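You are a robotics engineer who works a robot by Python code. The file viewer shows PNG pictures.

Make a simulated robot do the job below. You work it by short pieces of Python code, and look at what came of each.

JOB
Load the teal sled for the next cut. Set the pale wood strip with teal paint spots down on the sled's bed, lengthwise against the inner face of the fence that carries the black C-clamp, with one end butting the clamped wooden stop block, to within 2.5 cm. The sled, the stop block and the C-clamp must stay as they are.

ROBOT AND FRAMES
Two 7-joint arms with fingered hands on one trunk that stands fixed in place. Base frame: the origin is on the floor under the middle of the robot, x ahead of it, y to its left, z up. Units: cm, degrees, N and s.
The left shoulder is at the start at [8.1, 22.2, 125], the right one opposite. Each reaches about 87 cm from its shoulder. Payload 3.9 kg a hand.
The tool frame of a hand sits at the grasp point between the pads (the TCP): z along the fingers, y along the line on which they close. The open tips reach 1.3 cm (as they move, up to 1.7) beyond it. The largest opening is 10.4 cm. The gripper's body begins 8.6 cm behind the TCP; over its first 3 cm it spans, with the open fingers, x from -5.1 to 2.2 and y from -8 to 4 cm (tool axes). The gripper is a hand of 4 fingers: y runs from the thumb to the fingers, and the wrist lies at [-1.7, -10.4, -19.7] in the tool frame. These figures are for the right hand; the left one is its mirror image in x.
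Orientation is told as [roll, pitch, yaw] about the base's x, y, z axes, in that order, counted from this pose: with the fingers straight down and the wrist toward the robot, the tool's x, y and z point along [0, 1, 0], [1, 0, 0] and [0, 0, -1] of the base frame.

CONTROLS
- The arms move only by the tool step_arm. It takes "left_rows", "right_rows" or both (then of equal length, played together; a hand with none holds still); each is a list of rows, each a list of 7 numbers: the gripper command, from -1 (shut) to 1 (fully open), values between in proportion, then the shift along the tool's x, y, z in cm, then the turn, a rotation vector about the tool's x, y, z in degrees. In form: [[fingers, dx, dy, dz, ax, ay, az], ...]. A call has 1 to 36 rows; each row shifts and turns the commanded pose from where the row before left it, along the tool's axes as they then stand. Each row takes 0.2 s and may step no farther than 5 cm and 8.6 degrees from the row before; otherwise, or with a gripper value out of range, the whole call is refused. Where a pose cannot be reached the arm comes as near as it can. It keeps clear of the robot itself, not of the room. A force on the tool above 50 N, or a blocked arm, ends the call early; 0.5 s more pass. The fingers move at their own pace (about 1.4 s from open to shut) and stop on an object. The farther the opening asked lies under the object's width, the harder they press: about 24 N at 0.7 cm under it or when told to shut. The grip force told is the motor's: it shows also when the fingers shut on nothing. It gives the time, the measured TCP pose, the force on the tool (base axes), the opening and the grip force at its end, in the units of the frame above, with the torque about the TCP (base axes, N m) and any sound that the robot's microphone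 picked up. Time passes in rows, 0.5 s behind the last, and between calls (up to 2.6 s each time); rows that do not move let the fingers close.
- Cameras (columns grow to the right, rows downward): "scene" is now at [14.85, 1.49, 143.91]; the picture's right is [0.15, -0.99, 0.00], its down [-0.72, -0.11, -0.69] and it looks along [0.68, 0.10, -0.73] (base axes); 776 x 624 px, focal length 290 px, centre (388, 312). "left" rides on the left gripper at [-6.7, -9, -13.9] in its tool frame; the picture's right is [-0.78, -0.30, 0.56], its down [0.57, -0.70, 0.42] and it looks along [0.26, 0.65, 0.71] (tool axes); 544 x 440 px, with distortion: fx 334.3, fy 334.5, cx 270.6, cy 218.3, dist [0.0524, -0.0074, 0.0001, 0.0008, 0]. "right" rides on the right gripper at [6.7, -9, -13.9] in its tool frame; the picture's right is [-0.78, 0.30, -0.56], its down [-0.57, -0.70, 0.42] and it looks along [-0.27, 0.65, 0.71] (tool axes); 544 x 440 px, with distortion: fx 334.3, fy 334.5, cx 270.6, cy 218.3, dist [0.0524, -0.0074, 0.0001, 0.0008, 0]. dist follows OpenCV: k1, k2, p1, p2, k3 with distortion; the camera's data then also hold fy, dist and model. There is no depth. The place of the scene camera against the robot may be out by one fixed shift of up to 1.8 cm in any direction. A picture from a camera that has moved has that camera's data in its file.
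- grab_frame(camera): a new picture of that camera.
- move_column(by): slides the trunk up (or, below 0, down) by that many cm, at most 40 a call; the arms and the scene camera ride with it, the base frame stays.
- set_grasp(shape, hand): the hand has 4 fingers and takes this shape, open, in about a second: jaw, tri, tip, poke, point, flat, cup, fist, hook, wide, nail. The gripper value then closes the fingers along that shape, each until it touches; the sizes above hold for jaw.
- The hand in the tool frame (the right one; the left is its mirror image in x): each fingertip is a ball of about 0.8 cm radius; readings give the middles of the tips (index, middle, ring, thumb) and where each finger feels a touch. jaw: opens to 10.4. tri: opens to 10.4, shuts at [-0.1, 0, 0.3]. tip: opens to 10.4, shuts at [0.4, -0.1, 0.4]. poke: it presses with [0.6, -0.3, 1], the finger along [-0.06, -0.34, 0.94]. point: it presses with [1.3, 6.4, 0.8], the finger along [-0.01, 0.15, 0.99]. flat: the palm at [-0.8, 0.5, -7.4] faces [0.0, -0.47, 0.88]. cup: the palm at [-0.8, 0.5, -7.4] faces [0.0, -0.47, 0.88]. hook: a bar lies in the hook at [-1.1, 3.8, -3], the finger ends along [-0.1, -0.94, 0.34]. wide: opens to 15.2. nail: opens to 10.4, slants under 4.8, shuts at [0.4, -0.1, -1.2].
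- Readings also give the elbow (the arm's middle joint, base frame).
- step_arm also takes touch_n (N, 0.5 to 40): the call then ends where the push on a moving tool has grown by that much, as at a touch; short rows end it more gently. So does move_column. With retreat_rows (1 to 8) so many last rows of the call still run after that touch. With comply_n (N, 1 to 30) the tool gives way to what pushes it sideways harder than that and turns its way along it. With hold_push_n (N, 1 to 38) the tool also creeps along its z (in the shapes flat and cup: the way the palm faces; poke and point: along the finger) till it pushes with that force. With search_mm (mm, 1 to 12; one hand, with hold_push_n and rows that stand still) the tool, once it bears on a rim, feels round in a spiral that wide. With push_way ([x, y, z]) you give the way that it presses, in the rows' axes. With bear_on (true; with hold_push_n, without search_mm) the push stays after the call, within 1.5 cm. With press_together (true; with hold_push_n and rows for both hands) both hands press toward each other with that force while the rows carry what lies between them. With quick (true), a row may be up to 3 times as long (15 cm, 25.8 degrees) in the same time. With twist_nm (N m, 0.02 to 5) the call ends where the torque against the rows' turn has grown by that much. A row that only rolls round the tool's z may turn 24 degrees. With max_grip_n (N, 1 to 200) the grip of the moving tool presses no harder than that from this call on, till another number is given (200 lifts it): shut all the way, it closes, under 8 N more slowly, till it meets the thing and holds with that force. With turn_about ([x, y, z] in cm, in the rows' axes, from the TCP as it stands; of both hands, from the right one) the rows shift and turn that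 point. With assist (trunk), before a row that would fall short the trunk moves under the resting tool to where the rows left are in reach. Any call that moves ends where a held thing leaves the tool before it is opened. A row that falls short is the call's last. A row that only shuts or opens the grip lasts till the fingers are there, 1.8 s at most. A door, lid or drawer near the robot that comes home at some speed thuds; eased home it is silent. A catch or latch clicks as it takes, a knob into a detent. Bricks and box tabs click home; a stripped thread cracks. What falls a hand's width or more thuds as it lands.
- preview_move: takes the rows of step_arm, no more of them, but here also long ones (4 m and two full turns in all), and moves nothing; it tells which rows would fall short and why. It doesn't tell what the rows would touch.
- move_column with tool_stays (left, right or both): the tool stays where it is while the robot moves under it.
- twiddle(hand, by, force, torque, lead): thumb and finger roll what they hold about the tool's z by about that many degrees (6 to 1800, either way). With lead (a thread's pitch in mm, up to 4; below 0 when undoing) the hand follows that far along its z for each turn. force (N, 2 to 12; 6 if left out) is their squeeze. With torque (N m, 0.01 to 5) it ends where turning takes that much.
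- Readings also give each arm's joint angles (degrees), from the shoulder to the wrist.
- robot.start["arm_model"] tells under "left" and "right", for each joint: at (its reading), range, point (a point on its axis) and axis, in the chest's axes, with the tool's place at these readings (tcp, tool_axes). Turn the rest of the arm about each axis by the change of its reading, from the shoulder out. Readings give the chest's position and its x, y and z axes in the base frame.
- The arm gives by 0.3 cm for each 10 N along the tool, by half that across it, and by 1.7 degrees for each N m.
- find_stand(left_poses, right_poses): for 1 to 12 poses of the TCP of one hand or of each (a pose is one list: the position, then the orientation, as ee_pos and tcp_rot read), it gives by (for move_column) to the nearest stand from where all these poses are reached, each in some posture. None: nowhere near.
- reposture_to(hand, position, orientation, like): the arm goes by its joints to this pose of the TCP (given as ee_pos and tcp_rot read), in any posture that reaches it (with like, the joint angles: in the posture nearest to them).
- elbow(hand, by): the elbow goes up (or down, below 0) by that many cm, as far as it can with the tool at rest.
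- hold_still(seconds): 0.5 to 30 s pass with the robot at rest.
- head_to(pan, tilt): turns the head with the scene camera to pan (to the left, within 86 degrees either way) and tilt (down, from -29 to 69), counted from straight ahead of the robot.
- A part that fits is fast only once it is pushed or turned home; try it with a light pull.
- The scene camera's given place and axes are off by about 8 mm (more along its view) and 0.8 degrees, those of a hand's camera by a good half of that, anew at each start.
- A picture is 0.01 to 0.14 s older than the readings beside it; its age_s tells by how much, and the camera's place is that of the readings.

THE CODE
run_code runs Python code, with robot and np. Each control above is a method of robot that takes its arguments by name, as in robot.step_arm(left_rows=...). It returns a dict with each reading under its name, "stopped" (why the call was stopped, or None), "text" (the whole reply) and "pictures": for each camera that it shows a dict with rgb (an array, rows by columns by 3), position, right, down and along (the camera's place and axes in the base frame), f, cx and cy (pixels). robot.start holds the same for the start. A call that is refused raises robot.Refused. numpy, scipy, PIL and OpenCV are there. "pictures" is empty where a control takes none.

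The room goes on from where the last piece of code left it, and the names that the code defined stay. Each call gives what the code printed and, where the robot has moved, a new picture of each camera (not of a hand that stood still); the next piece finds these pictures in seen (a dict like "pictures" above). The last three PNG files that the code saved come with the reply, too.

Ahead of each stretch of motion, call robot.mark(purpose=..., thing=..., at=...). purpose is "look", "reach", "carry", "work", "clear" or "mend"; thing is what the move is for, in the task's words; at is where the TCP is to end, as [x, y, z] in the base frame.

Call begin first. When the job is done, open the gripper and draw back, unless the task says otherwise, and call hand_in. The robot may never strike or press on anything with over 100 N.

Request:
begin()

```text
The code runs in /workdir/runs/start0.
t: 0.0
left_ee_pos: [51.46, 32.22, 119.27]
left_tcp_rot: [0.0, -0.1, 0.0]
left_wrist_force: [0.0, 0.0, -0.1]
left_ft_torque: [0.0, -0.03, 0.01]
left_width: 10.35
left_finger_force: 0.0
left_shape: jaw
left_fingertips: [[-1.19, 5.88, 0.33], [1.08, 6.06, 0.42], [3.49, 6.06, -0.03], [-0.03, -5.96, 0.04]]
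left_joint angles: [31.9, 115.6, -18.4, 130.4, 92.1, -57.2, 46.4]
left_elbow: [8.92, 48.45, 137.58]
right_ee_pos: [44.28, -18.27, 115.86]
right_tcp_rot: [0.0, 0.0, 0.1]
right_wrist_force: [-0.6, 0.5, 0.0]
right_ft_torque: [0.0, -0.03, 0.03]
right_width: 10.37
right_finger_force: 0.2
right_shape: jaw
right_fingertips: [[1.13, 5.94, 0.27], [-1.11, 6.03, 0.43], [-3.55, 5.89, 0.04], [0.02, -5.97, 0.05]]
right_joint angles: [43.6, 85.9, -16.1, 130.2, -102.8, 86.6, -126.2]
right_elbow: [18.16, -49.42, 127.5]
trunk travel left (down, up): [-70.0, 24.0]
chest position: [-0.01, 0.04, 124.73]
chest axes: [[1.0, -0.0002, -0.0001], [0.0002, 1.0, 0.0], [0.0001, 0.0, 1.0]]
head pan, tilt: [8.6, 46.7]
at 0 s; pictures: scene, right, left
```

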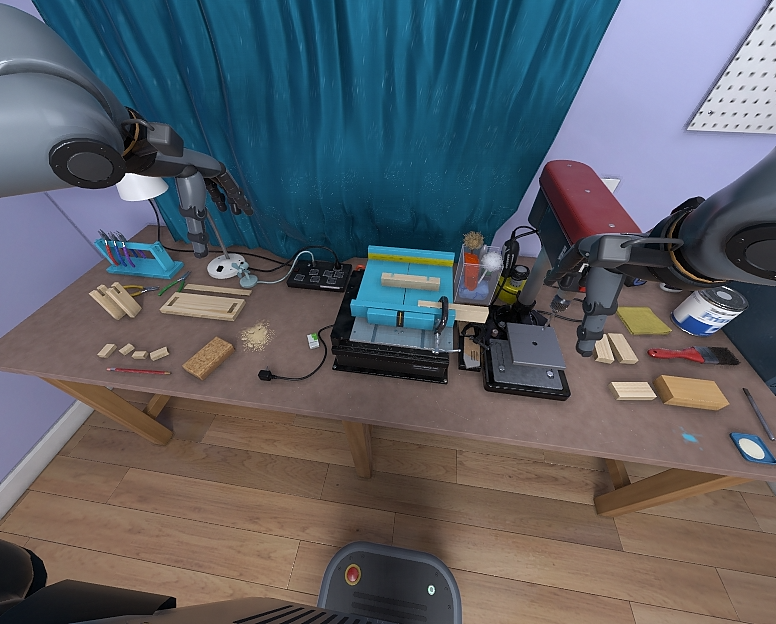

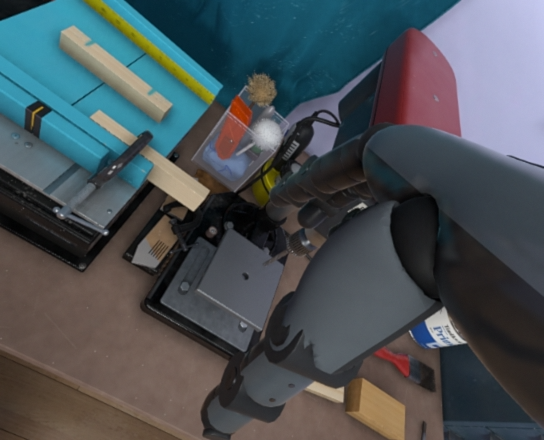

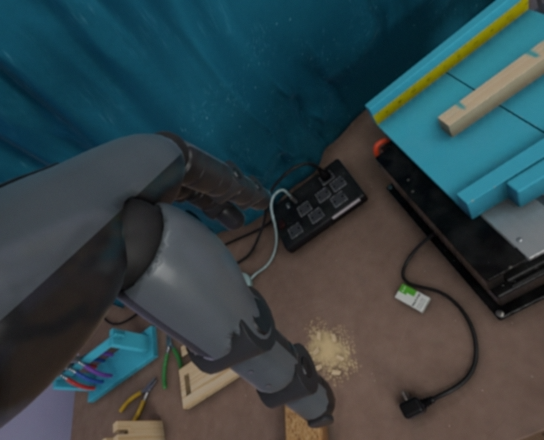

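```python
from PIL import Image
import cv2, json
P = robot.start['pictures']
for k,v in P.items():
    print(k, {a:(b if a!='rgb' else b.shape) for a,b in v.items()})
def crop(pic, box, s, name):
    im = Image.fromarray(np.asarray(pic['rgb']).astype(np.uint8)).crop(box)
    im = im.resize((im.width*s, im.height*s), Image.BICUBIC); im.save(name)
crop(P['scene'], (320,220,520,390), 6, 'a.png')
crop(P['right'], (0,0,260,280), 4, 'b.png')
crop(P['left'], (344,0,544,240), 5, 'c.png')
print(robot.start.keys())
print(robot.start['arm_model'])
```

```text
scene {'position': array([ 14.85,   1.49, 143.91]), 'right': array([ 0.1496, -0.9887,  0.    ]), 'down': array([-0.72  , -0.1089, -0.6854]), 'along': array([ 0.6776,  0.1025, -0.7282]), 'f': 290.0, 'cx': 388.0, 'cy': 312.0, 'age_s': 0.037, 'rgb': (624, 776, 3)}
right {'position': array([ 35.15, -11.66, 129.76]), 'right': array([ 0.2964, -0.7758,  0.557 ]), 'down': array([-0.702 , -0.5724, -0.4237]), 'along': array([ 0.6476, -0.2654, -0.7143]), 'f': 334.3, 'cx': 270.6, 'cy': 218.3, 'fy': 334.5, 'dist': array([ 0.0524, -0.0074,  0.0001,  0.0008,  0.    ]), 'model': 'radial', 'age_s': 0.039, 'rgb': (440, 544, 3)}
left {'position': array([ 42.39,  25.54, 132.96]), 'right': array([-0.2958, -0.777 , -0.5557]), 'down': array([-0.7018,  0.5715, -0.4254]), 'along': array([ 0.648 ,  0.2641, -0.7143]), 'f': 334.3, 'cx': 270.6, 'cy': 218.3, 'fy': 334.5, 'dist': array([ 0.0524, -0.0074,  0.0001,  0.0008,  0.    ]), 'model': 'radial', 'age_s': 0.026, 'rgb': (440, 544, 3)}
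dict_keys(['stopped', 'text', 't', 'left_ee_pos', 'left_tcp_rot', 'left_wrist_force', 'left_ft_torque', 'left_width', 'left_finger_force', 'left_shape', 'left_fingertips', 'left_joint angles', 'left_elbow', 'right_ee_pos', 'right_tcp_rot', 'right_wrist_force', 'right_ft_torque', 'right_width', 'right_finger_force', 'right_shape', 'right_fingertips', 'right_joint angles', 'right_elbow', 'trunk travel left (down, up)', 'chest position', 'chest axes', 'head pan, tilt', 'pictures', 'arm_model'])
{'left': {'at': [31.92, 115.58, -18.44, 130.42, 92.05, -57.16, 46.4], 'range': [[-66.0, 170.0], [-23.0, 147.0], [-147.0, 147.0], [2.0, 144.0], [-164.0, 164.0], [-115.0, 115.0], [-172.0, 172.0]], 'point': [[6.98, 15.35, 0.01], [8.07, 22.21, 0.31], [7.4, 30.09, 3.87], [8.73, 48.4, 12.9], [19.03, 43.78, 13.37], [40.88, 33.92, 14.1], [44.19, 33.92, 9.71]], 'axis': [[0.0, -0.9553, -0.2955], [0.8487, -0.1563, 0.5052], [0.0773, -0.9085, -0.4108], [0.2278, 0.4172, -0.8798], [-0.7891, 0.6085, 0.0843], [-0.5783, -0.6895, -0.436], [-0.602, 0.0, 0.7985]], 'slides': [False, False, False, False, False, False, False], 'tcp': [51.33, 32.24, -5.55], 'tool_axes': [[0.0, 1.0, 0.0], [1.0, 0.0, 0.0002], [0.0002, 0.0, -1.0]]}, 'right': {'at': [43.57, 85.92, -16.12, 130.22, -102.8, 86.64, -126.18], 'range': [[-66.0, 170.0], [-23.0, 147.0], [-147.0, 147.0], [2.0, 144.0], [-164.0, 164.0], [-115.0, 115.0], [-172.0, 172.0]], 'point': [[6.98, -15.36, 0.01], [8.4, -22.14, 0.55], [10.57, -30.54, 0.76], [18.23, -49.43, 2.52], [26.0, -42.39, 6.75], [33.77, -20.08, 10.89], [37.08, -20.08, 6.5]], 'axis': [[0.0, -0.9553, 0.2955], [-0.7244, -0.2037, -0.6586], [0.25, -0.9679, 0.0244], [-0.4161, -0.0847, 0.9054], [0.5061, 0.8056, 0.308], [-0.6445, 0.5905, -0.4857], [0.6019, 0.0, -0.7986]], 'slides': [False, False, False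, False, False, False, False], 'tcp': [44.21, -18.4, -8.76], 'tool_axes': [[0.0002, 1.0, 0.0001], [1.0, -0.0002, 0.0001], [0.0001, 0.0001, -1.0]]}}
at 0 s; pictures: a.png, b.png, c.png
```

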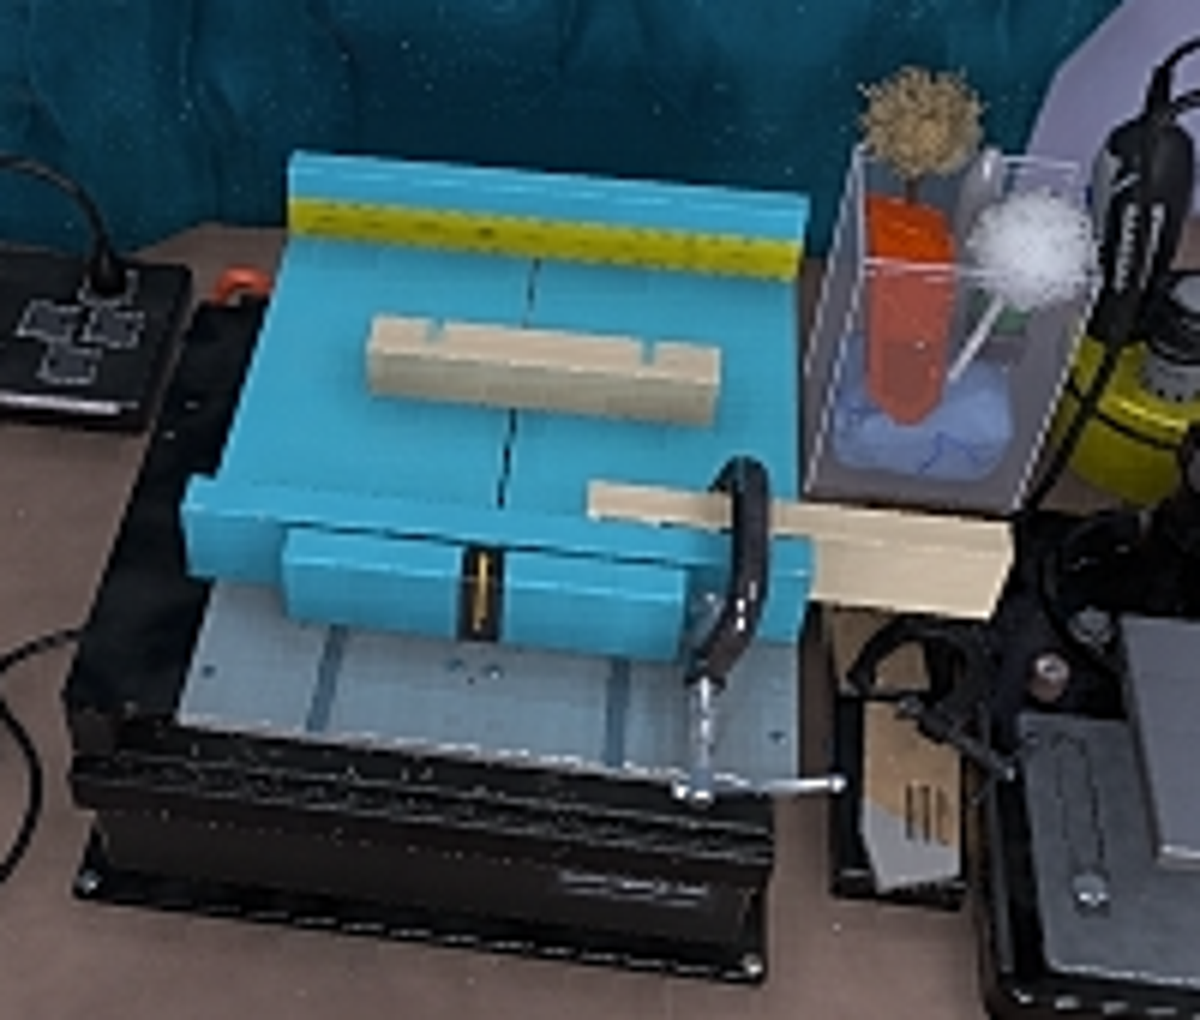

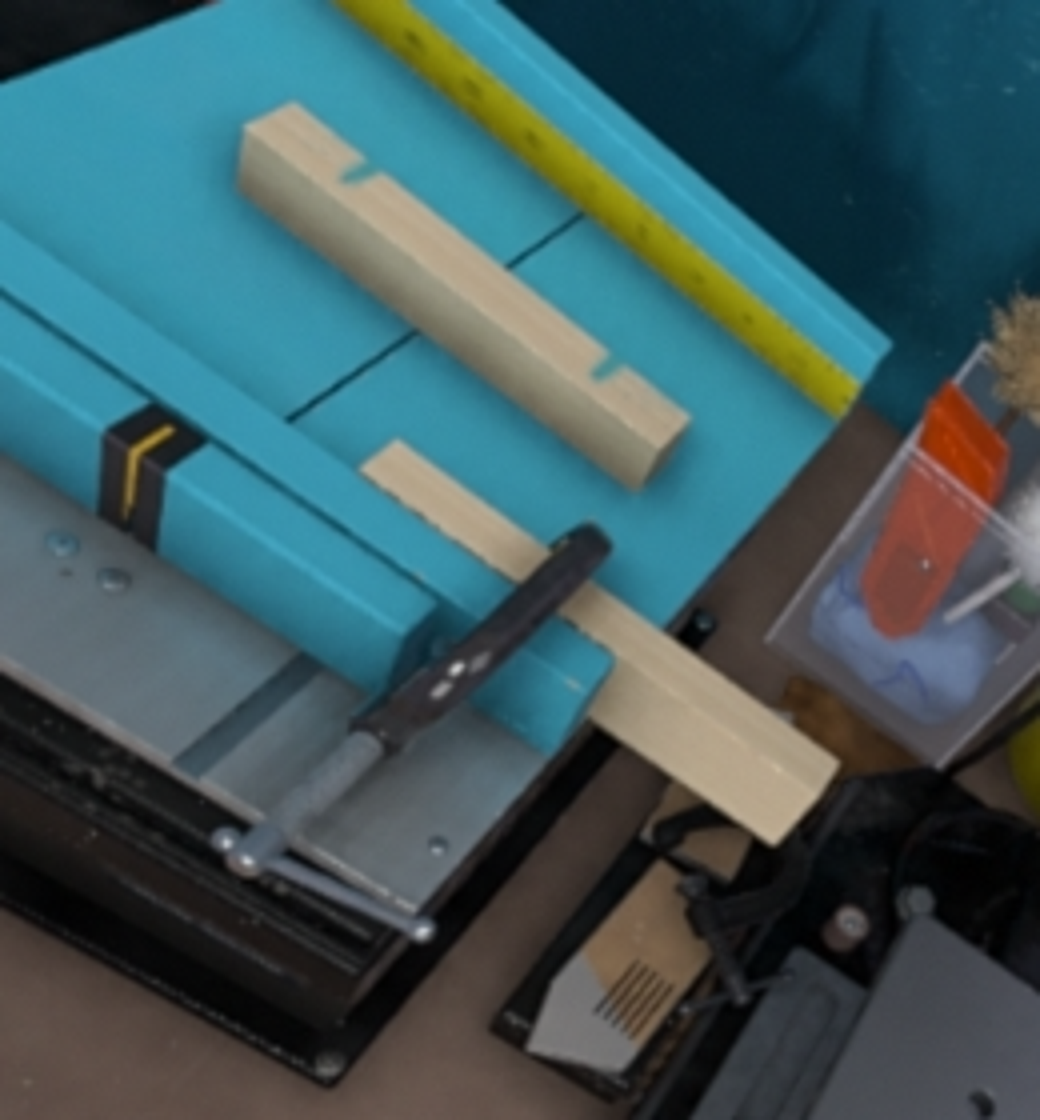

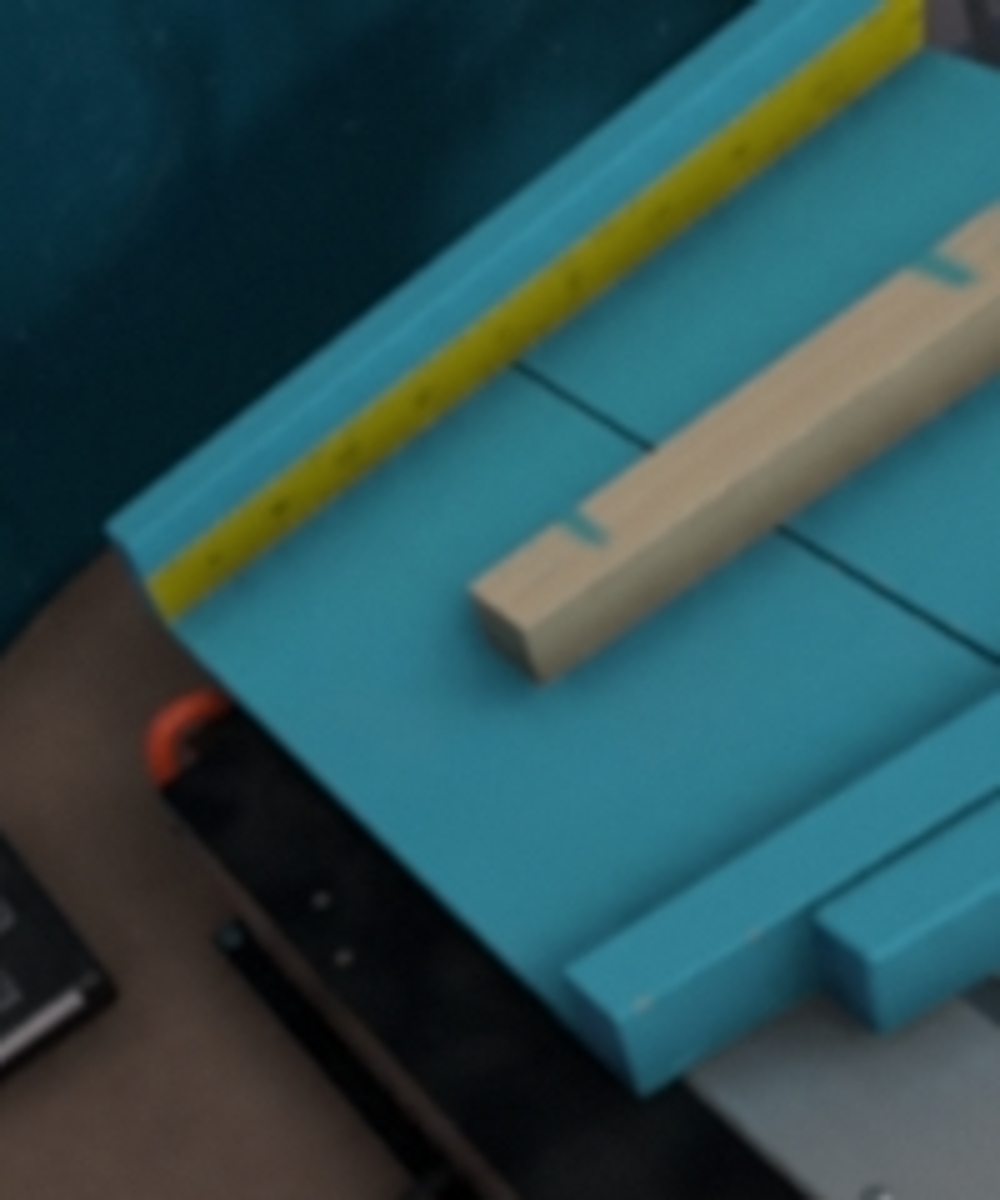

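```python
def ray(pic,u,v):
    f=pic['f']; fy=pic.get('fy',f)
    if 'dist' in pic:
        K=np.array([[f,0,pic['cx']],[0,fy,pic['cy']],[0,0,1]])
        x,y=cv2.undistortPoints(np.array([[[u,v]]],float),K,np.array(pic['dist'],float))[0,0]
    else:
        x,y=(u-pic['cx'])/f,(v-pic['cy'])/fy
    d=np.array(pic['along'])+x*np.array(pic['right'])+y*np.array(pic['down'])
    return np.array(pic['position'],float), d/np.linalg.norm(d)
def proj(pic,p):
    q=np.array(p,float)-pic['position']
    c=np.array([q@pic['right'],q@pic['down'],q@pic['along']])
    x,y=c[0]/c[2],c[1]/c[2]
    if 'dist' in pic:
        k1,k2,p1,p2,k3=pic['dist']; r2=x*x+y*y; s=1+k1*r2+k2*r2*r2
        x,y=x*s+2*p1*x*y+p2*(r2+2*x*x), y*s+p1*(r2+2*y*y)+2*p2*x*y
    return np.array([pic['f']*x+pic['cx'],pic.get('fy',pic['f'])*y+pic['cy']])
def tri(rays):
    A=np.zeros((3,3));b=np.zeros(3)
    for o,d in rays:
        M=np.eye(3)-np.outer(d,d);A+=M;b+=M@o
    p=np.linalg.solve(A,b)
    return p,[round(float(np.linalg.norm(np.cross(p-o,d))),2) for o,d in rays]
def onz(r,z):
    o,d=r; return o+d*(z-o[2])/d[2]
S=lambda x,y: ray(P['scene'],320+x/6-.5,220+y/6-.5)
R=lambda x,y: ray(P['right'],x/4-.5,y/4-.5)
L=lambda x,y: ray(P['left'],344+x/5-.5,y/5-.5)
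pts={
'strip FL top':[S(372,316),R(293,102),L(470,590)],
'strip NL top':[S(367,350),R(245,127),L(527,632)],
'strip NL bot':[S(368,392),R(238,187),L(543,686)],
'strip FR top':[S(722,347),R(690,418)],
'strip NR top':[S(719,382),R(657,452)],
'strip NR bot':[S(714,425),R(638,492)],
'spotL':[S(433,338),R(347,180),L(603,543)],
'spotR':[S(648,360),R(597,379),L(968,282)],
'kerf far':[S(537,260),R(582,215),L(515,364)],
'stop FL top':[S(590,482),R(398,438)],
'stop NL top':[S(587,517),R(360,467)],
'stop FR top':[S(1008,522),R(838,765)],
'stop NR bot':[S(990,618),R(775,848)],
'fence FL top':[S(192,476),L(566,972)],
'fence NL top':[S(181,512),L(620,1018)],
'fence NL bot':[S(190,577),L(643,1098)],
'fence NR top':[S(812,572),R(590,697)],
'fence NR bot':[S(797,642),R(548,755)],
'far fence TL':[S(294,152),L(105,525)],
'far fence TR':[S(808,198),R(892,345)],
'far fence bot R':[S(797,281),R(843,421),L(925,47)],
'far fence bot L':[S(291,235),L(172,625)],
'clamp top':[S(745,462),R(592,530)],
'clamp ball':[S(836,783),R(424,930)],
}
for k,r in pts.items():
    p,e=tri(r); print(k,p.round(2),e, tri(r[1:])[0].round(2) if len(r)==3 else '')
```

```text
strip FL top [75.96 12.18 92.88] [0.82, 0.53, 0.37] [76.08 11.97 92.24]
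strip NL top [73.59 12.08 92.89] [0.76, 0.5, 0.33] [73.68 11.91 92.27]
strip NL bot [73.59 12.07 90.43] [0.74, 0.5, 0.3] [73.69 11.89 89.8 ]
strip FR top [76.58 -3.51 92.59] [0.68, 0.68] 
strip NR top [74.06 -3.49 92.61] [0.73, 0.73] 
strip NR bot [73.9  -3.56 90.33] [0.64, 0.64] 
spotL [74.6   9.27 92.95] [0.87, 0.55, 0.39] [74.7   9.08 92.25]
spotR [74.87 -0.31 92.63] [0.85, 0.59, 0.32] [74.96 -0.52 91.93]
kerf far [84.73  5.47 90.02] [0.95, 0.58, 0.44] [84.9   5.27 89.25]
stop FL top [66.2  1.7 93.6] [0.5, 0.5] 
stop NL top [64.32  1.68 93.56] [0.42, 0.42] 
stop FR top [ 64.22 -14.62  95.64] [0.64, 0.64] 
stop NR bot [ 62.44 -14.66  92.17] [0.59, 0.59] 
fence FL top [62.98 17.73 95.24] [0.12, 0.12] 
fence NL top [61.33 17.69 95.02] [0.03, 0.03] 
fence NL bot [61.3  17.74 91.17] [0.04, 0.04] 
fence NR top [61.93 -7.36 94.07] [0.62, 0.62] 
fence NR bot [61.31 -7.26 90.8 ] [0.49, 0.49] 
far fence TL [83.99 17.89 96.07] [0.59, 0.59] 
far fence TR [88.87 -7.32 92.41] [0.74, 0.74] 
far fence bot R [85.39 -7.34 89.7 ] [0.92, 0.52, 0.49] [85.55 -7.6  88.94]
far fence bot L [82.15 17.85 92.63] [0.54, 0.54] 
clamp top [66.4  -4.4  95.35] [0.55, 0.55] 
clamp ball [52.5  -8.14 93.75] [0.39, 0.39]
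at 0 s; pictures: none, as the robot has not moved
```

```python
from scipy.spatial.transform import Rotation as Rot, Slerp
R0=np.array([[0,1,0],[1,0,0],[0,0,-1.]]).T
def RM(rpy): return Rot.from_euler('xyz',rpy,degrees=True).as_matrix()@R0
def rows_from(poses,start):
    # poses: list of (grip,pos,R); start: (pos,R)
    p,Rm=np.array(start[0],float),start[1]; out=[]
    for g,q,Q in poses:
        d=Rm.T@(np.array(q)-p); a=Rot.from_matrix(Rm.T@Q).as_rotvec(degrees=True)
        out.append([float(g)]+[float(x) for x in d]+[float(x) for x in a]); p,Rm=np.array(q,float),Q
    return out
st=(robot.start['left_ee_pos'],RM(robot.start['left_tcp_rot']))
for name,seq in {
 'grasp':[(0,[70,8,104],RM([0,0,0])),(0,[75,4,97],RM([0,0,0])),(0,[75,4,91],RM([0,0,0])),(0,[69,9,91],RM([0,0,0])),(0,[66,9,94],RM([0,22,0])),(0,[62,9,93],RM([0,22,0]))],
 }.items():
    r=robot.preview_move(left_rows=rows_from(seq,st)); print(name,r['text'])
print(robot.find_stand(left_poses=[[75,4,91,0,0,0],[69,9,91,0,0,0],[66,9,93,0,22,0]])['text'])
crop(P['scene'], (140,130,290,280), 6, 'a.png')
crop(P['scene'], (560,220,680,370), 6, 'b.png')
crop(P['left'], (100,100,400,440), 3, 'c.png')
```

```text
grasp every row is in reach
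left fingertips at the last pose, as now bent (base frame): [[67.2, 7.8, 90.4], [67.2, 10.1, 90.2], [67.4, 12.5, 90.6], [56.2, 9.0, 95.0]]
by: -10.0
at 0 s; pictures: scene, a.png, b.png, c.png
```

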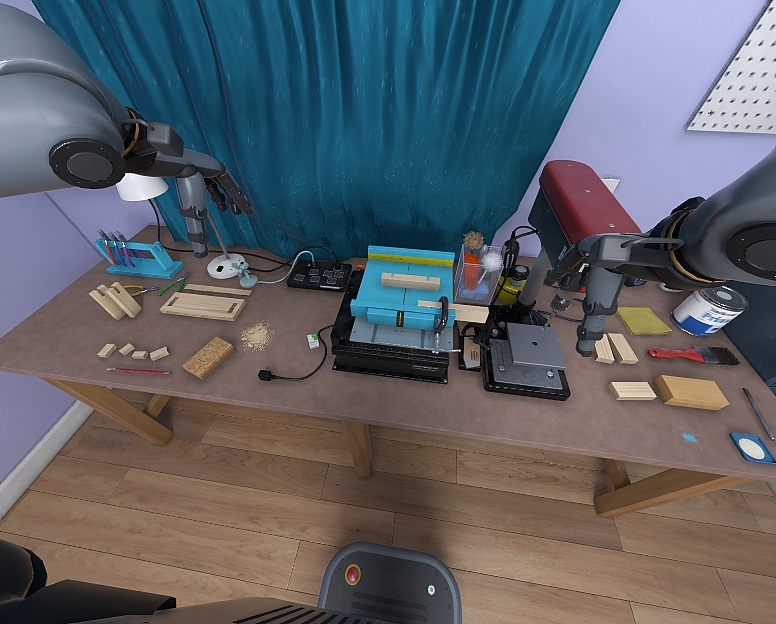

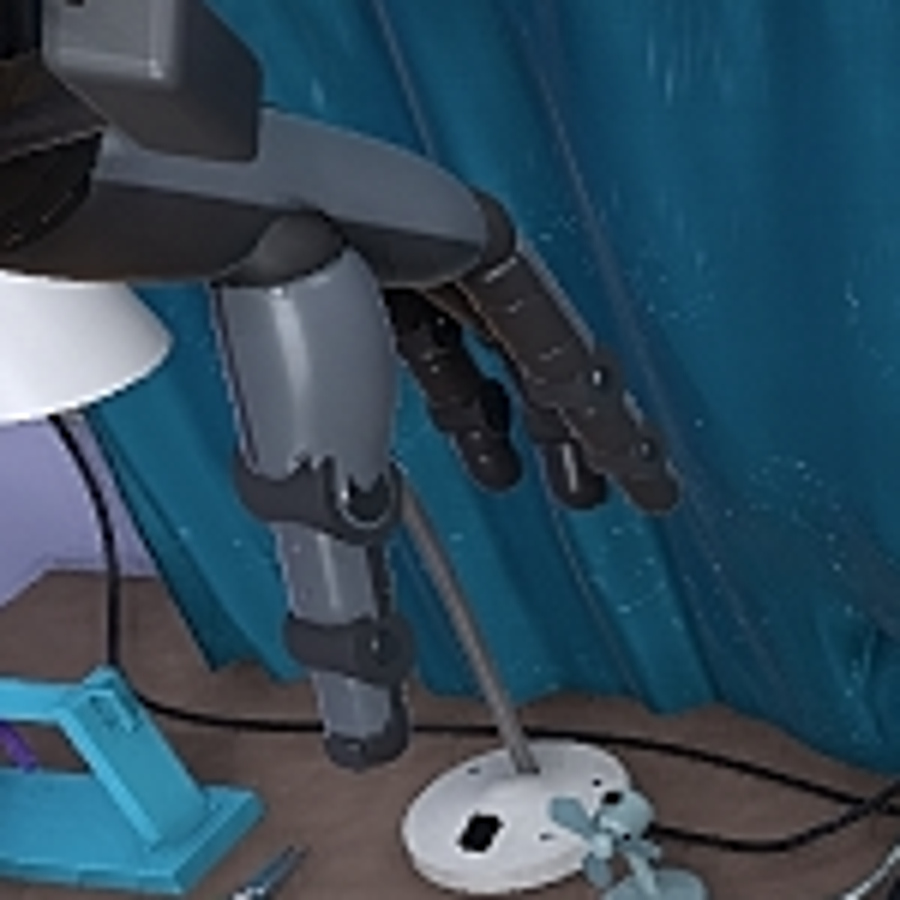

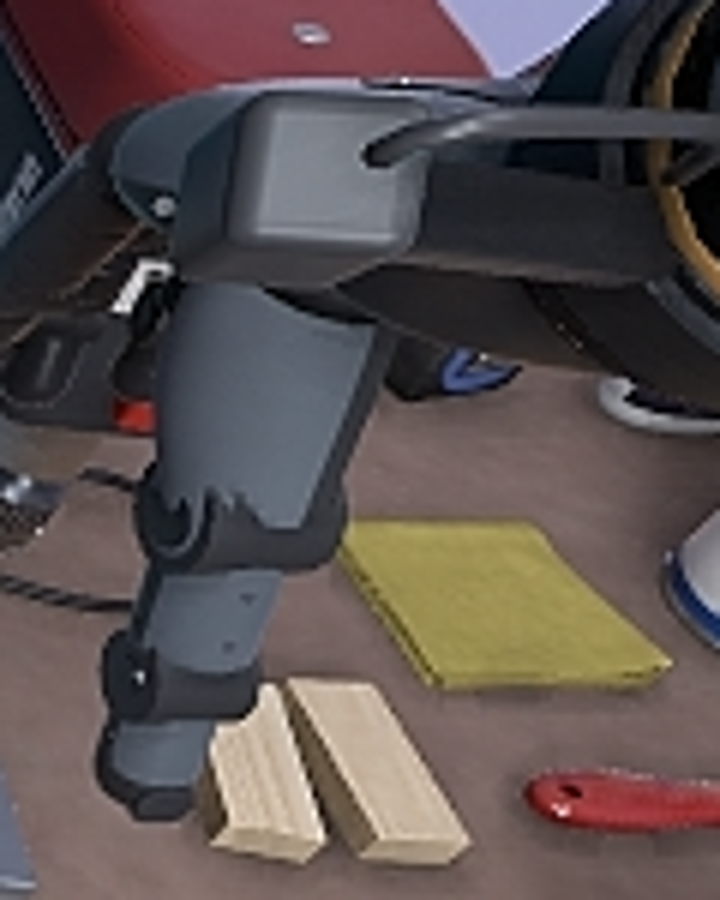

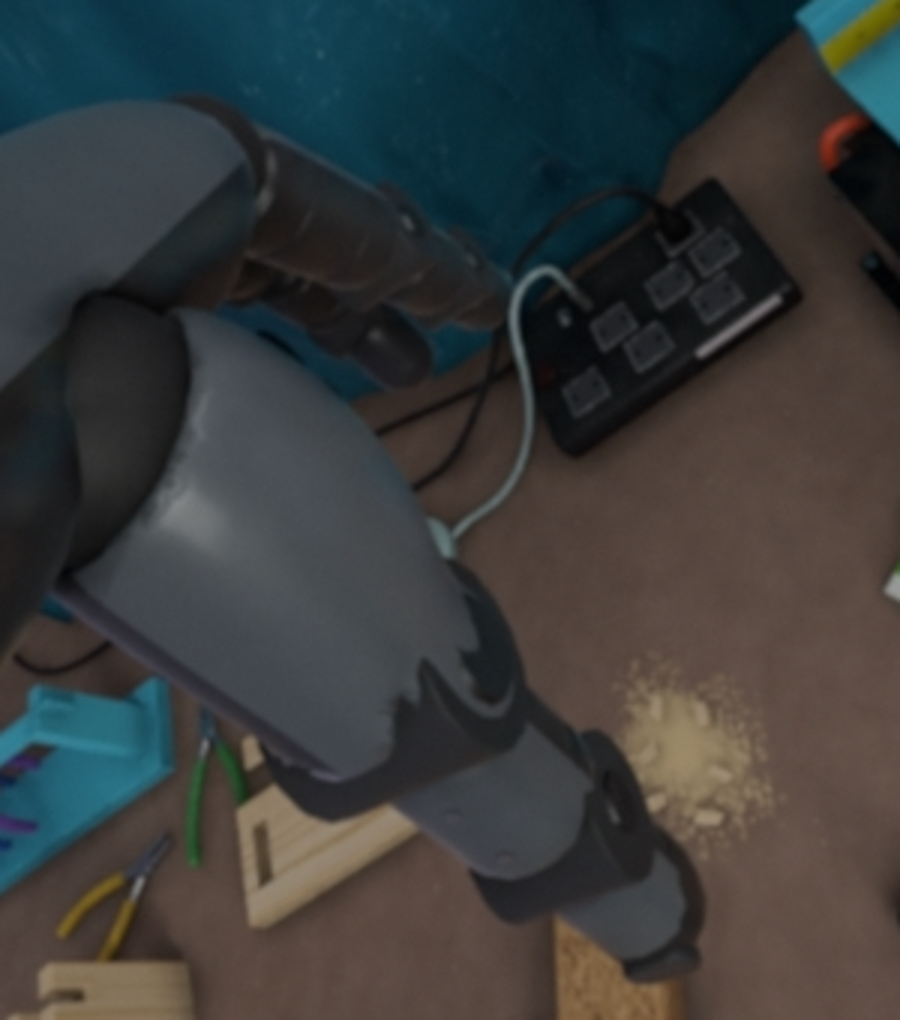

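```python
def bez(ctrl,n,ease=True):
    ctrl=[np.array(c,float) for c in ctrl]; out=[]
    for i in range(1,n+1):
        t=i/n
        if ease: t=0.5*t+0.5*(t*t*(3-2*t))
        c=ctrl[:]
        while len(c)>1: c=[(1-t)*a+t*b for a,b in zip(c[:-1],c[1:])]
        out.append((t,c[0]))
    return out
def show(r):
    for k in ['stopped','t','left_ee_pos','left_tcp_rot','left_wrist_force','left_ft_torque','left_width','left_finger_force','left_fingertips','left_joint angles','chest position']:
        print(k,r.get(k))
    print([l for l in r['text'].split('\n') if 'touch' in l or 'sound' in l or 'short' in l])
G=lambda w: 2*w/10.4-1
goal=[70.5,6.5,102.5]
poses=[(1+(G(6)-1)*min(1,t*1.2),p,RM([0,0,1.0*t])) for t,p in bez([st[0],[63,14,113],goal],12)]
rows=rows_from(poses,st)
print(robot.preview_move(left_rows=rows)['text'])
robot.mark(purpose='reach',thing='pale wood strip with teal paint spots',at=goal)
r1=robot.step_arm(left_rows=rows)
print(r1['text'])
cmd=(np.array(goal),poses[-1][2])
```

```text
every row is in reach
left fingertips at the last pose, as now bent (base frame): [[76.3, 5.4, 102.1], [76.3, 7.7, 102.0], [76.3, 10.1, 102.4], [64.4, 6.4, 102.3]]
t: 2.9
left_ee_pos: [70.46, 6.6, 102.2]
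left_tcp_rot: [0.0, 0.1, 0.9]
left_wrist_force: [-0.1, 0.3, 0.3]
left_ft_torque: [0.02, -0.01, 0.03]
left_width: 6.05
left_finger_force: 0.0
left_shape: jaw
left_fingertips: [[-1.06, 3.7, 0.4], [1.15, 3.76, 0.37], [3.32, 3.79, -0.05], [0.01, -3.81, 0.3]]
left_joint angles: [64.3, 37.0, -59.6, 85.8, 40.9, -74.1, 61.7]
left_elbow: [34.48, 32.28, 117.66]
right_ee_pos: [44.31, -18.29, 115.84]
right_tcp_rot: [0.0, 0.0, 0.1]
right_wrist_force: [0.3, 0.4, 0.4]
right_ft_torque: [0.04, 0.04, 0.0]
right_width: 10.37
right_finger_force: 0.0
right_shape: jaw
right_fingertips: [[1.13, 5.94, 0.27], [-1.11, 6.03, 0.43], [-3.55, 5.89, 0.04], [0.02, -5.97, 0.05]]
right_joint angles: [43.7, 85.9, -16.1, 130.2, -102.8, 86.7, -126.2]
right_elbow: [18.07, -49.56, 126.89]
left joints allow a turn about the tool's z of: [90.0, -80.0]
trunk travel left (down, up): [-70.0, 24.0]
chest position: [0.1, -0.11, 124.68]
chest axes: [[1.0, 0.0, -0.0002], [0.0, 1.0, 0.0002], [0.0002, -0.0002, 1.0]]
head pan, tilt: [8.6, 46.7]
at 3 s; pictures: scene, left
```

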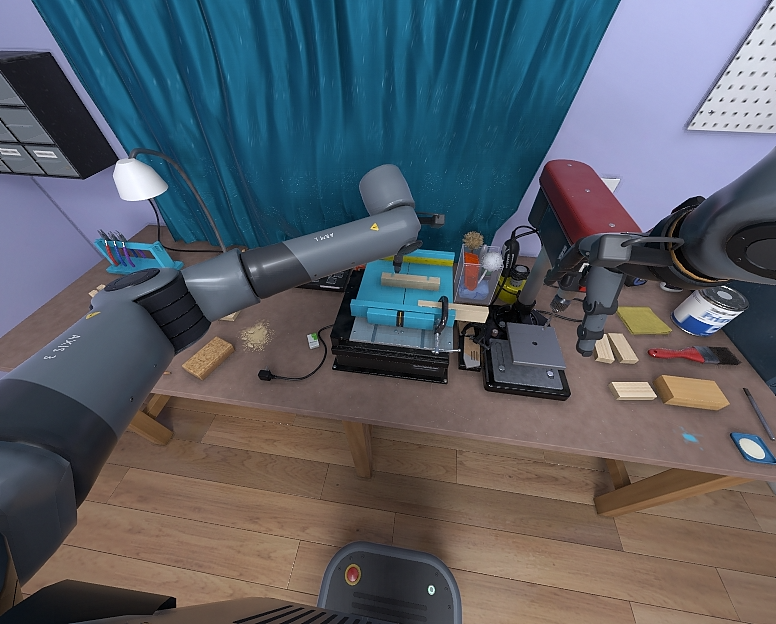

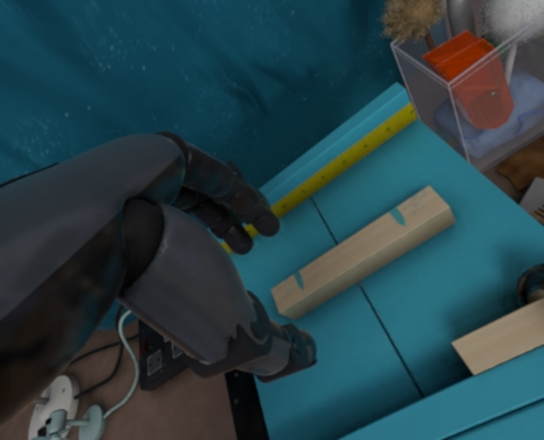

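```python
P1=dict(seen)
print({a:b for a,b in P1['left'].items() if a!='rgb'})
def crop2(pic,box,s,name,gain=1.0):
    a=np.clip(np.asarray(pic['rgb']).astype(float)*gain,0,255).astype(np.uint8)
    im=Image.fromarray(a).crop(box); im.resize((im.width*s,im.height*s),Image.BICUBIC).save(name)
crop2(P1['left'],(244,160,544,440),4,'a.png',1.5)
crop2(P1['left'],(244,60,484,240),4,'b.png',1.5)
P1['right']=robot.grab_frame(camera='right')['pictures']['right']
crop2(P1['right'],(0,0,220,220),5,'c.png',1.1)
print({a:b for a,b in P1['right'].items() if a!='rgb'})
```

```text
{'position': array([ 61.72,  -0.33, 116.21]), 'right': array([-0.2849, -0.7813, -0.5553]), 'down': array([-0.712 ,  0.5604, -0.4231]), 'along': array([ 0.6418,  0.2748, -0.7159]), 'f': 334.3, 'cx': 270.6, 'cy': 218.3, 'fy': 334.5, 'dist': array([ 0.0524, -0.0074,  0.0001,  0.0008,  0.    ]), 'model': 'radial', 'age_s': 0.022}
{'position': array([ 35.18, -11.67, 129.75]), 'right': array([ 0.2965, -0.7758,  0.5569]), 'down': array([-0.702 , -0.5724, -0.4237]), 'along': array([ 0.6476, -0.2654, -0.7143]), 'f': 334.3, 'cx': 270.6, 'cy': 218.3, 'fy': 334.5, 'dist': array([ 0.0524, -0.0074,  0.0001,  0.0008,  0.    ]), 'model': 'radial', 'age_s': 0.036}
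at 3 s; pictures: a.png, b.png, c.png
```

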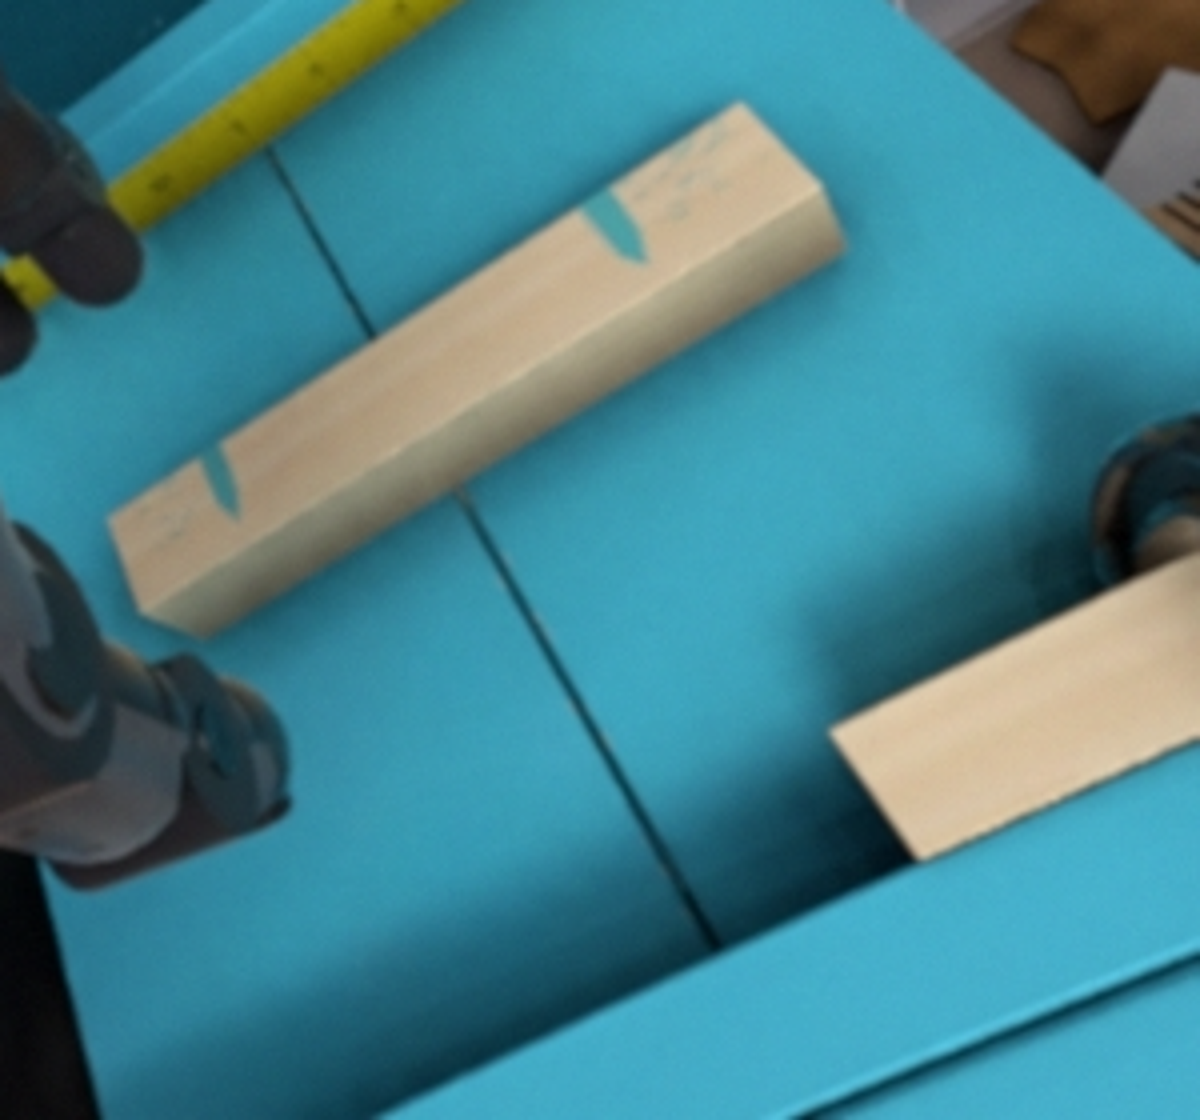

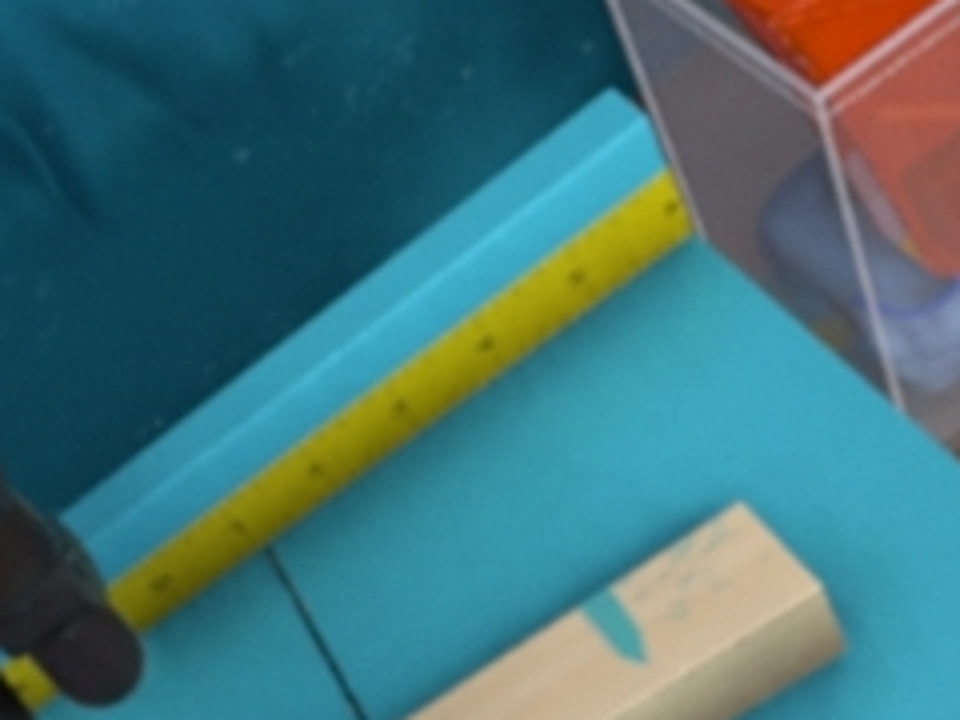

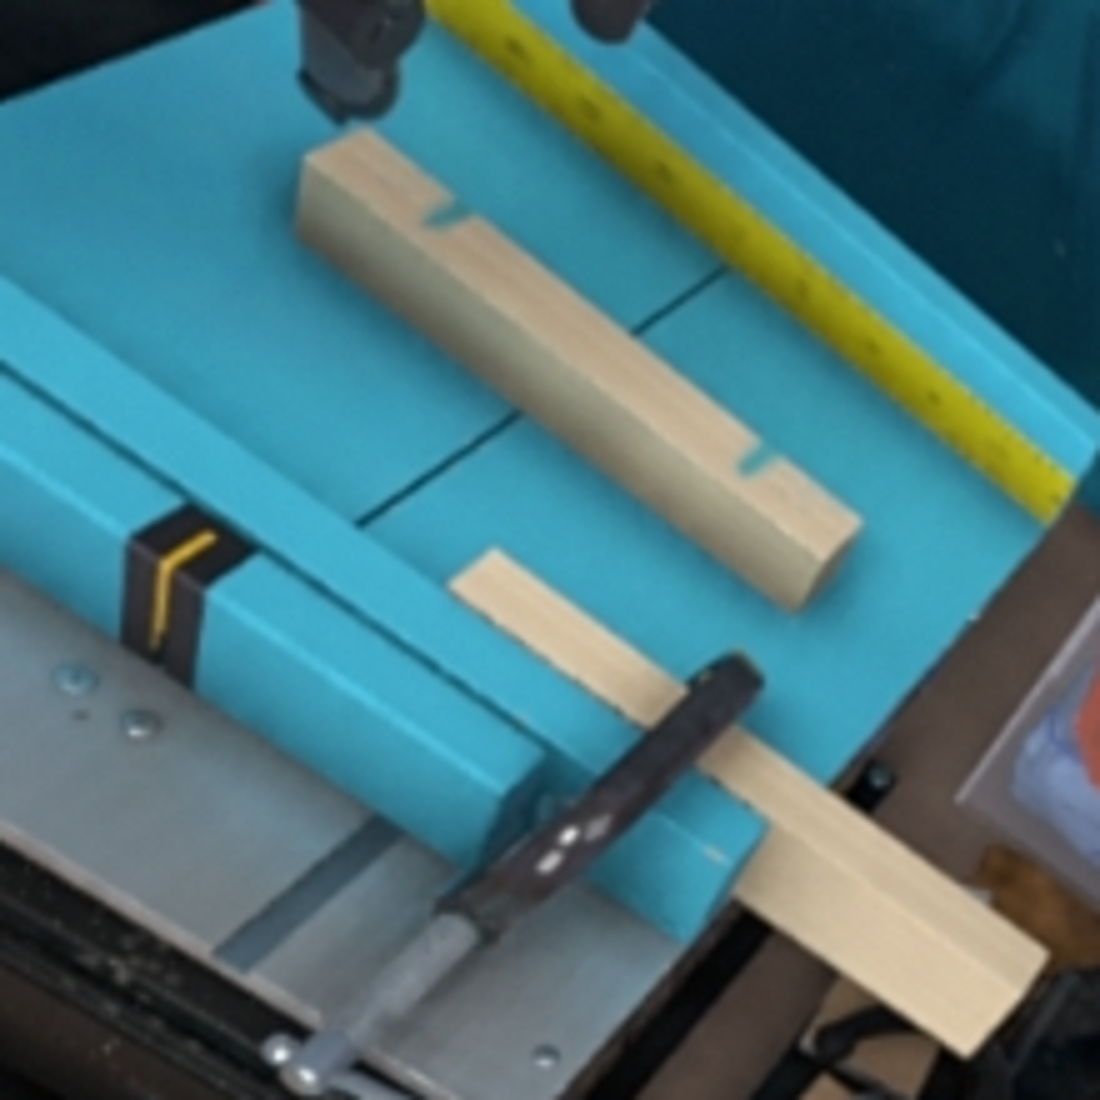

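```python
from scipy.optimize import least_squares
views={'S':('scene',P['scene']),'R':('right',P['right']),'L':('left',P['left']),'M':('left',P1['left']),'Q':('right',P1['right'])}
s_=lambda x,y:('S',320+x/6-.5,220+y/6-.5)
r_=lambda x,y:('R',x/4-.5,y/4-.5)
l_=lambda x,y:('L',344+x/5-.5,y/5-.5)
m_=lambda x,y:('M',244+x/4-.5,160+y/4-.5)
m2=lambda x,y:('M',244+x/4-.5,60+y/4-.5)
q_=lambda x,y:('Q',x/5-.5,y/5-.5)
obs={
'sFLt':[s_(372,316),r_(293,102),l_(470,590),m_(107,520)],
'sNLt':[s_(367,350),r_(245,127),l_(527,632),m_(141,610),q_(305,158)],
'sNLb':[s_(368,392),r_(238,187),l_(543,686),m_(204,640),q_(297,234)],
'sFRt':[s_(722,347),r_(690,418),m_(741,101),q_(863,522)],
'sNRt':[s_(719,382),r_(657,452),m_(822,186),q_(820,565)],
'sNRb':[s_(714,425),r_(638,492),m_(848,246),q_(796,614)],
'spotL':[r_(345,182),l_(605,545),m_(238,520)],
'spotR':[r_(596,380),l_(970,284),m_(645,264)],
'kerfF':[s_(537,260),r_(582,215),l_(515,364),m_(270,149),q_(727,268)],
'stFLt':[s_(590,482),r_(398,438),m_(830,732),q_(497,547)],
'stNLt':[s_(587,517),r_(360,467),m_(920,863),q_(448,585)],
'fFLt':[s_(192,476),l_(566,972)],
'fNLt':[s_(181,512),l_(620,1018)],
'fNLb':[s_(190,577),l_(643,1098)],
'fFRt':[s_(815,540),r_(613,657),q_(767,820)],
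'fNRb':[s_(797,642),r_(548,755),q_(685,944)],
'ffTL':[s_(294,152),l_(105,525)],
'ffTR':[s_(808,198),r_(892,345),m2(612,87)],
'ffbR':[s_(797,281),r_(843,421),l_(925,47),m2(697,236)],
'ffbL':[s_(291,235),l_(172,625)],
}
def adj(pic,c):
    A=np.array([pic['right'],pic['down'],pic['along']]).T
    U,_,V=np.linalg.svd(A); A=U@V
    B=A@Rot.from_rotvec(c[3:],degrees=True).as_matrix()
    q=dict(pic); q['position']=pic['position']+A@c[:3]; q['right'],q['down'],q['along']=B.T
    return q
names=list(obs); cams=['scene','left','right']
def tipw(r,i):
    return np.array(r['left_ee_pos'])+RM(r['left_tcp_rot'])@np.array(r['left_fingertips'][i])
known=[(tipw(r1,0),m_(97,258),3.0)]
def res(x):
    C={c:x[6*i:6*i+6] for i,c in enumerate(cams)}; X=dict(zip(names,x[18:].reshape(-1,3)))
    V={k:adj(p,C[c]) for k,(c,p) in views.items()}
    out=[]
    for n in names:
        for v,u,w in obs[n]: out+=list((proj(V[v],X[n])-[u,w])/0.6)
    for p,(v,u,w),sg in known: out+=list((proj(V[v],p)-[u,w])/sg)
    out+=list(C['scene'][:3]/1.0)+list(C['scene'][3:]/0.5)
    for c in ('left','right'): out+=list(C[c][:3]/0.28)+list(C[c][3:]/0.3)
    for grp in (['sFLt','sNLt','sFRt','sNRt','spotL','spotR'],['sNLb','sNRb','kerfF','ffbR','ffbL'],['stFLt','stNLt'],['fFLt','fNLt','fFRt'],['ffTL','ffTR'],['fNLb','fNRb']):
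        z=np.array([X[n][2] for n in grp]); out+=list((z-z.mean())/0.05)
    return np.array(out)
x0=np.r_[np.zeros(18),np.concatenate([tri([ray(views[v][1],u,w) for v,u,w in obs[n]])[0] for n in names])]
sol=least_squares(res,x0,loss='soft_l1'); x=sol.x
C={c:x[6*i:6*i+6] for i,c in enumerate(cams)}; X=dict(zip(names,x[18:].reshape(-1,3)))
print(C, np.sqrt(np.mean(sol.fun**2)))
cov=np.linalg.inv(sol.jac.T@sol.jac); sd=np.sqrt(np.diag(cov))[18:].reshape(-1,3)
for n,s in zip(names,sd): print(n,X[n].round(2),s.round(2))
V={k:adj(p,C[c]) for k,(c,p) in views.items()}
zf=X['fFLt'][2]
for o in [m_(385,1116),m_(720,948),m_(915,865),m_(1195,742),m_(790,1116),m_(1195,945),l_(566,972),l_(995,692),q_(2,277),q_(357,525),q_(767,820)]:
    print(o[0],onz(ray(V[o[0]],o[1],o[2]),zf).round(2))
print('kerf',[onz(ray(V['M'],*o[1:]),X['kerfF'][2]).round(2) for o in (m_(270,149),m_(460,495),m_(718,946))])
print('tip',proj(V['M'],known[0][0]),known[0][1])
```

```text
{'scene': array([ 0.25441597,  0.09700193,  1.31438803, -0.70745823,  0.42570701,
        0.12911115]), 'left': array([-0.05163985,  0.42579653, -0.15410103,  0.68246639,  0.05213413,
        0.10516395]), 'right': array([ 0.14720423,  0.00414571,  0.18831018,  0.07721462,  0.45282563,
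       -0.60358935])} 0.5755211731685236
sFLt [76.46 11.65 91.89] [0.23 0.2  0.28]
sNLt [74.09 11.59 91.88] [0.24 0.2  0.28]
sNLb [74.07 11.55 89.33] [0.23 0.2  0.3 ]
sFRt [76.64 -4.09 91.88] [0.24 0.17 0.28]
sNRt [74.2  -4.09 91.87] [0.23 0.17 0.28]
sNRb [74.23 -4.13 89.32] [0.23 0.17 0.3 ]
spotL [74.8   8.73 91.9 ] [0.24 0.19 0.28]
spotR [74.84 -0.91 91.89] [0.24 0.18 0.28]
kerfF [84.99  4.83 89.3 ] [0.27 0.19 0.31]
stFLt [66.18  1.11 93.  ] [0.21 0.17 0.28]
stNLt [64.33  1.12 93.  ] [0.21 0.17 0.28]
fFLt [64.15 17.22 92.85] [0.29 0.2  0.38]
fNLt [62.37 17.16 92.85] [0.28 0.2  0.38]
fNLb [62.34 17.22 88.73] [0.29 0.2  0.41]
fFRt [64.27 -7.8  92.86] [0.32 0.17 0.39]
fNRb [62.45 -7.87 88.73] [0.31 0.18 0.42]
ffTL [86.9  17.27 92.97] [0.39 0.22 0.37]
ffTR [87.14 -7.88 92.97] [0.37 0.18 0.37]
ffbR [85.21 -7.83 89.31] [0.27 0.18 0.31]
ffbL [84.96 17.24 89.32] [0.31 0.22 0.31]
M [64.28  9.94 92.85]
M [64.4   4.1  92.85]
M [64.35  1.2  92.85]
M [64.34 -2.55 92.85]
M [62.43  4.4  92.85]
M [62.49 -1.01 92.85]
L [64.13 17.23 92.85]
L [64.34  7.09 92.85]
Q [64.13 11.41 92.85]
Q [64.29  3.37 92.85]
Q [64.3  -7.79 92.85]
kerf [array([84.98,  4.81, 89.3 ]), array([73.89,  4.84, 89.3 ]), array([64.91,  4.76, 89.3 ])]
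tip [268.25583078 224.42506575] ('M', 267.75, 224.0)
at 3 s; pictures: none, as the robot has not moved
```

```python
def cur(r): return (np.array(r['left_ee_pos']),RM(r['left_tcp_rot']))
s0=cur(r1); goal=np.array([75.35,3.7,91.35])
poses=[(G(6-1.4*t),p,RM([0,0,0.9-0.4*t])) for t,p in bez([s0[0],[75.35,3.7,99],goal],8)]
poses+=[(G(4.6),goal,poses[-1][2]),(-1,goal,poses[-1][2])]
rows=rows_from(poses,s0)
pv=robot.preview_move(left_rows=rows)['text']; print(pv)
if 'every row is in reach' in pv:
    robot.mark(purpose='reach',thing='pale wood strip with teal paint spots',at=goal.tolist())
    r2=robot.step_arm(left_rows=rows,max_grip_n=12)
    print(r2['text'])
```

```text
every row is in reach
left fingertips at the last pose, as now bent (base frame): [[79.0, 2.7, 91.1], [79.0, 4.8, 91.1], [79.0, 7.0, 91.5], [71.5, 3.6, 91.2]]
t: 9.8
left_ee_pos: [75.68, 3.5, 93.19]
left_tcp_rot: [-0.8, -2.2, 0.6]
left_wrist_force: [6.2, 1.2, 24.2]
left_mean force: [4.38, 2.81, 25.78]
left_ft_torque: [-0.28, -0.74, 0.16]
left_width: 0.82
left_finger_force: 12.1
left_shape: jaw
left_fingertips: [[-0.86, 2.5, 0.13], [1.16, 0.55, 0.28], [3.01, 1.17, 0.0], [-0.2, 0.63, -0.24]]
left_touch: [[-1.33, 2.55, 1.12], -, -, -]
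left_joint angles: [65.7, 21.9, -66.9, 58.3, 36.9, -56.6, 60.6]
left_elbow: [35.73, 24.46, 115.48]
right_ee_pos: [43.85, -18.39, 116.08]
right_tcp_rot: [0.0, -0.1, 0.1]
right_wrist_force: [0.9, 0.2, -0.1]
right_mean force: [0.08, 0.05, 0.07]
right_ft_torque: [0.01, 0.01, 0.0]
right_width: 10.37
right_finger_force: 0.2
right_shape: jaw
right_fingertips: [[1.13, 5.94, 0.27], [-1.11, 6.03, 0.43], [-3.55, 5.89, 0.04], [0.02, -5.97, 0.05]]
right_joint angles: [43.6, 86.0, -16.1, 130.2, -102.7, 86.7, -126.2]
right_elbow: [18.07, -49.56, 126.89]
left joints allow a turn about the tool's z of: [50.0, -40.0]
trunk travel left (down, up): [-70.0, 24.0]
chest position: [-0.37, 0.03, 124.65]
chest axes: [[1.0, 0.0001, 0.0028], [-0.0001, 1.0, -0.0002], [-0.0028, 0.0002, 1.0]]
head pan, tilt: [8.6, 46.7]
at 10 s; pictures: scene, right, left
```

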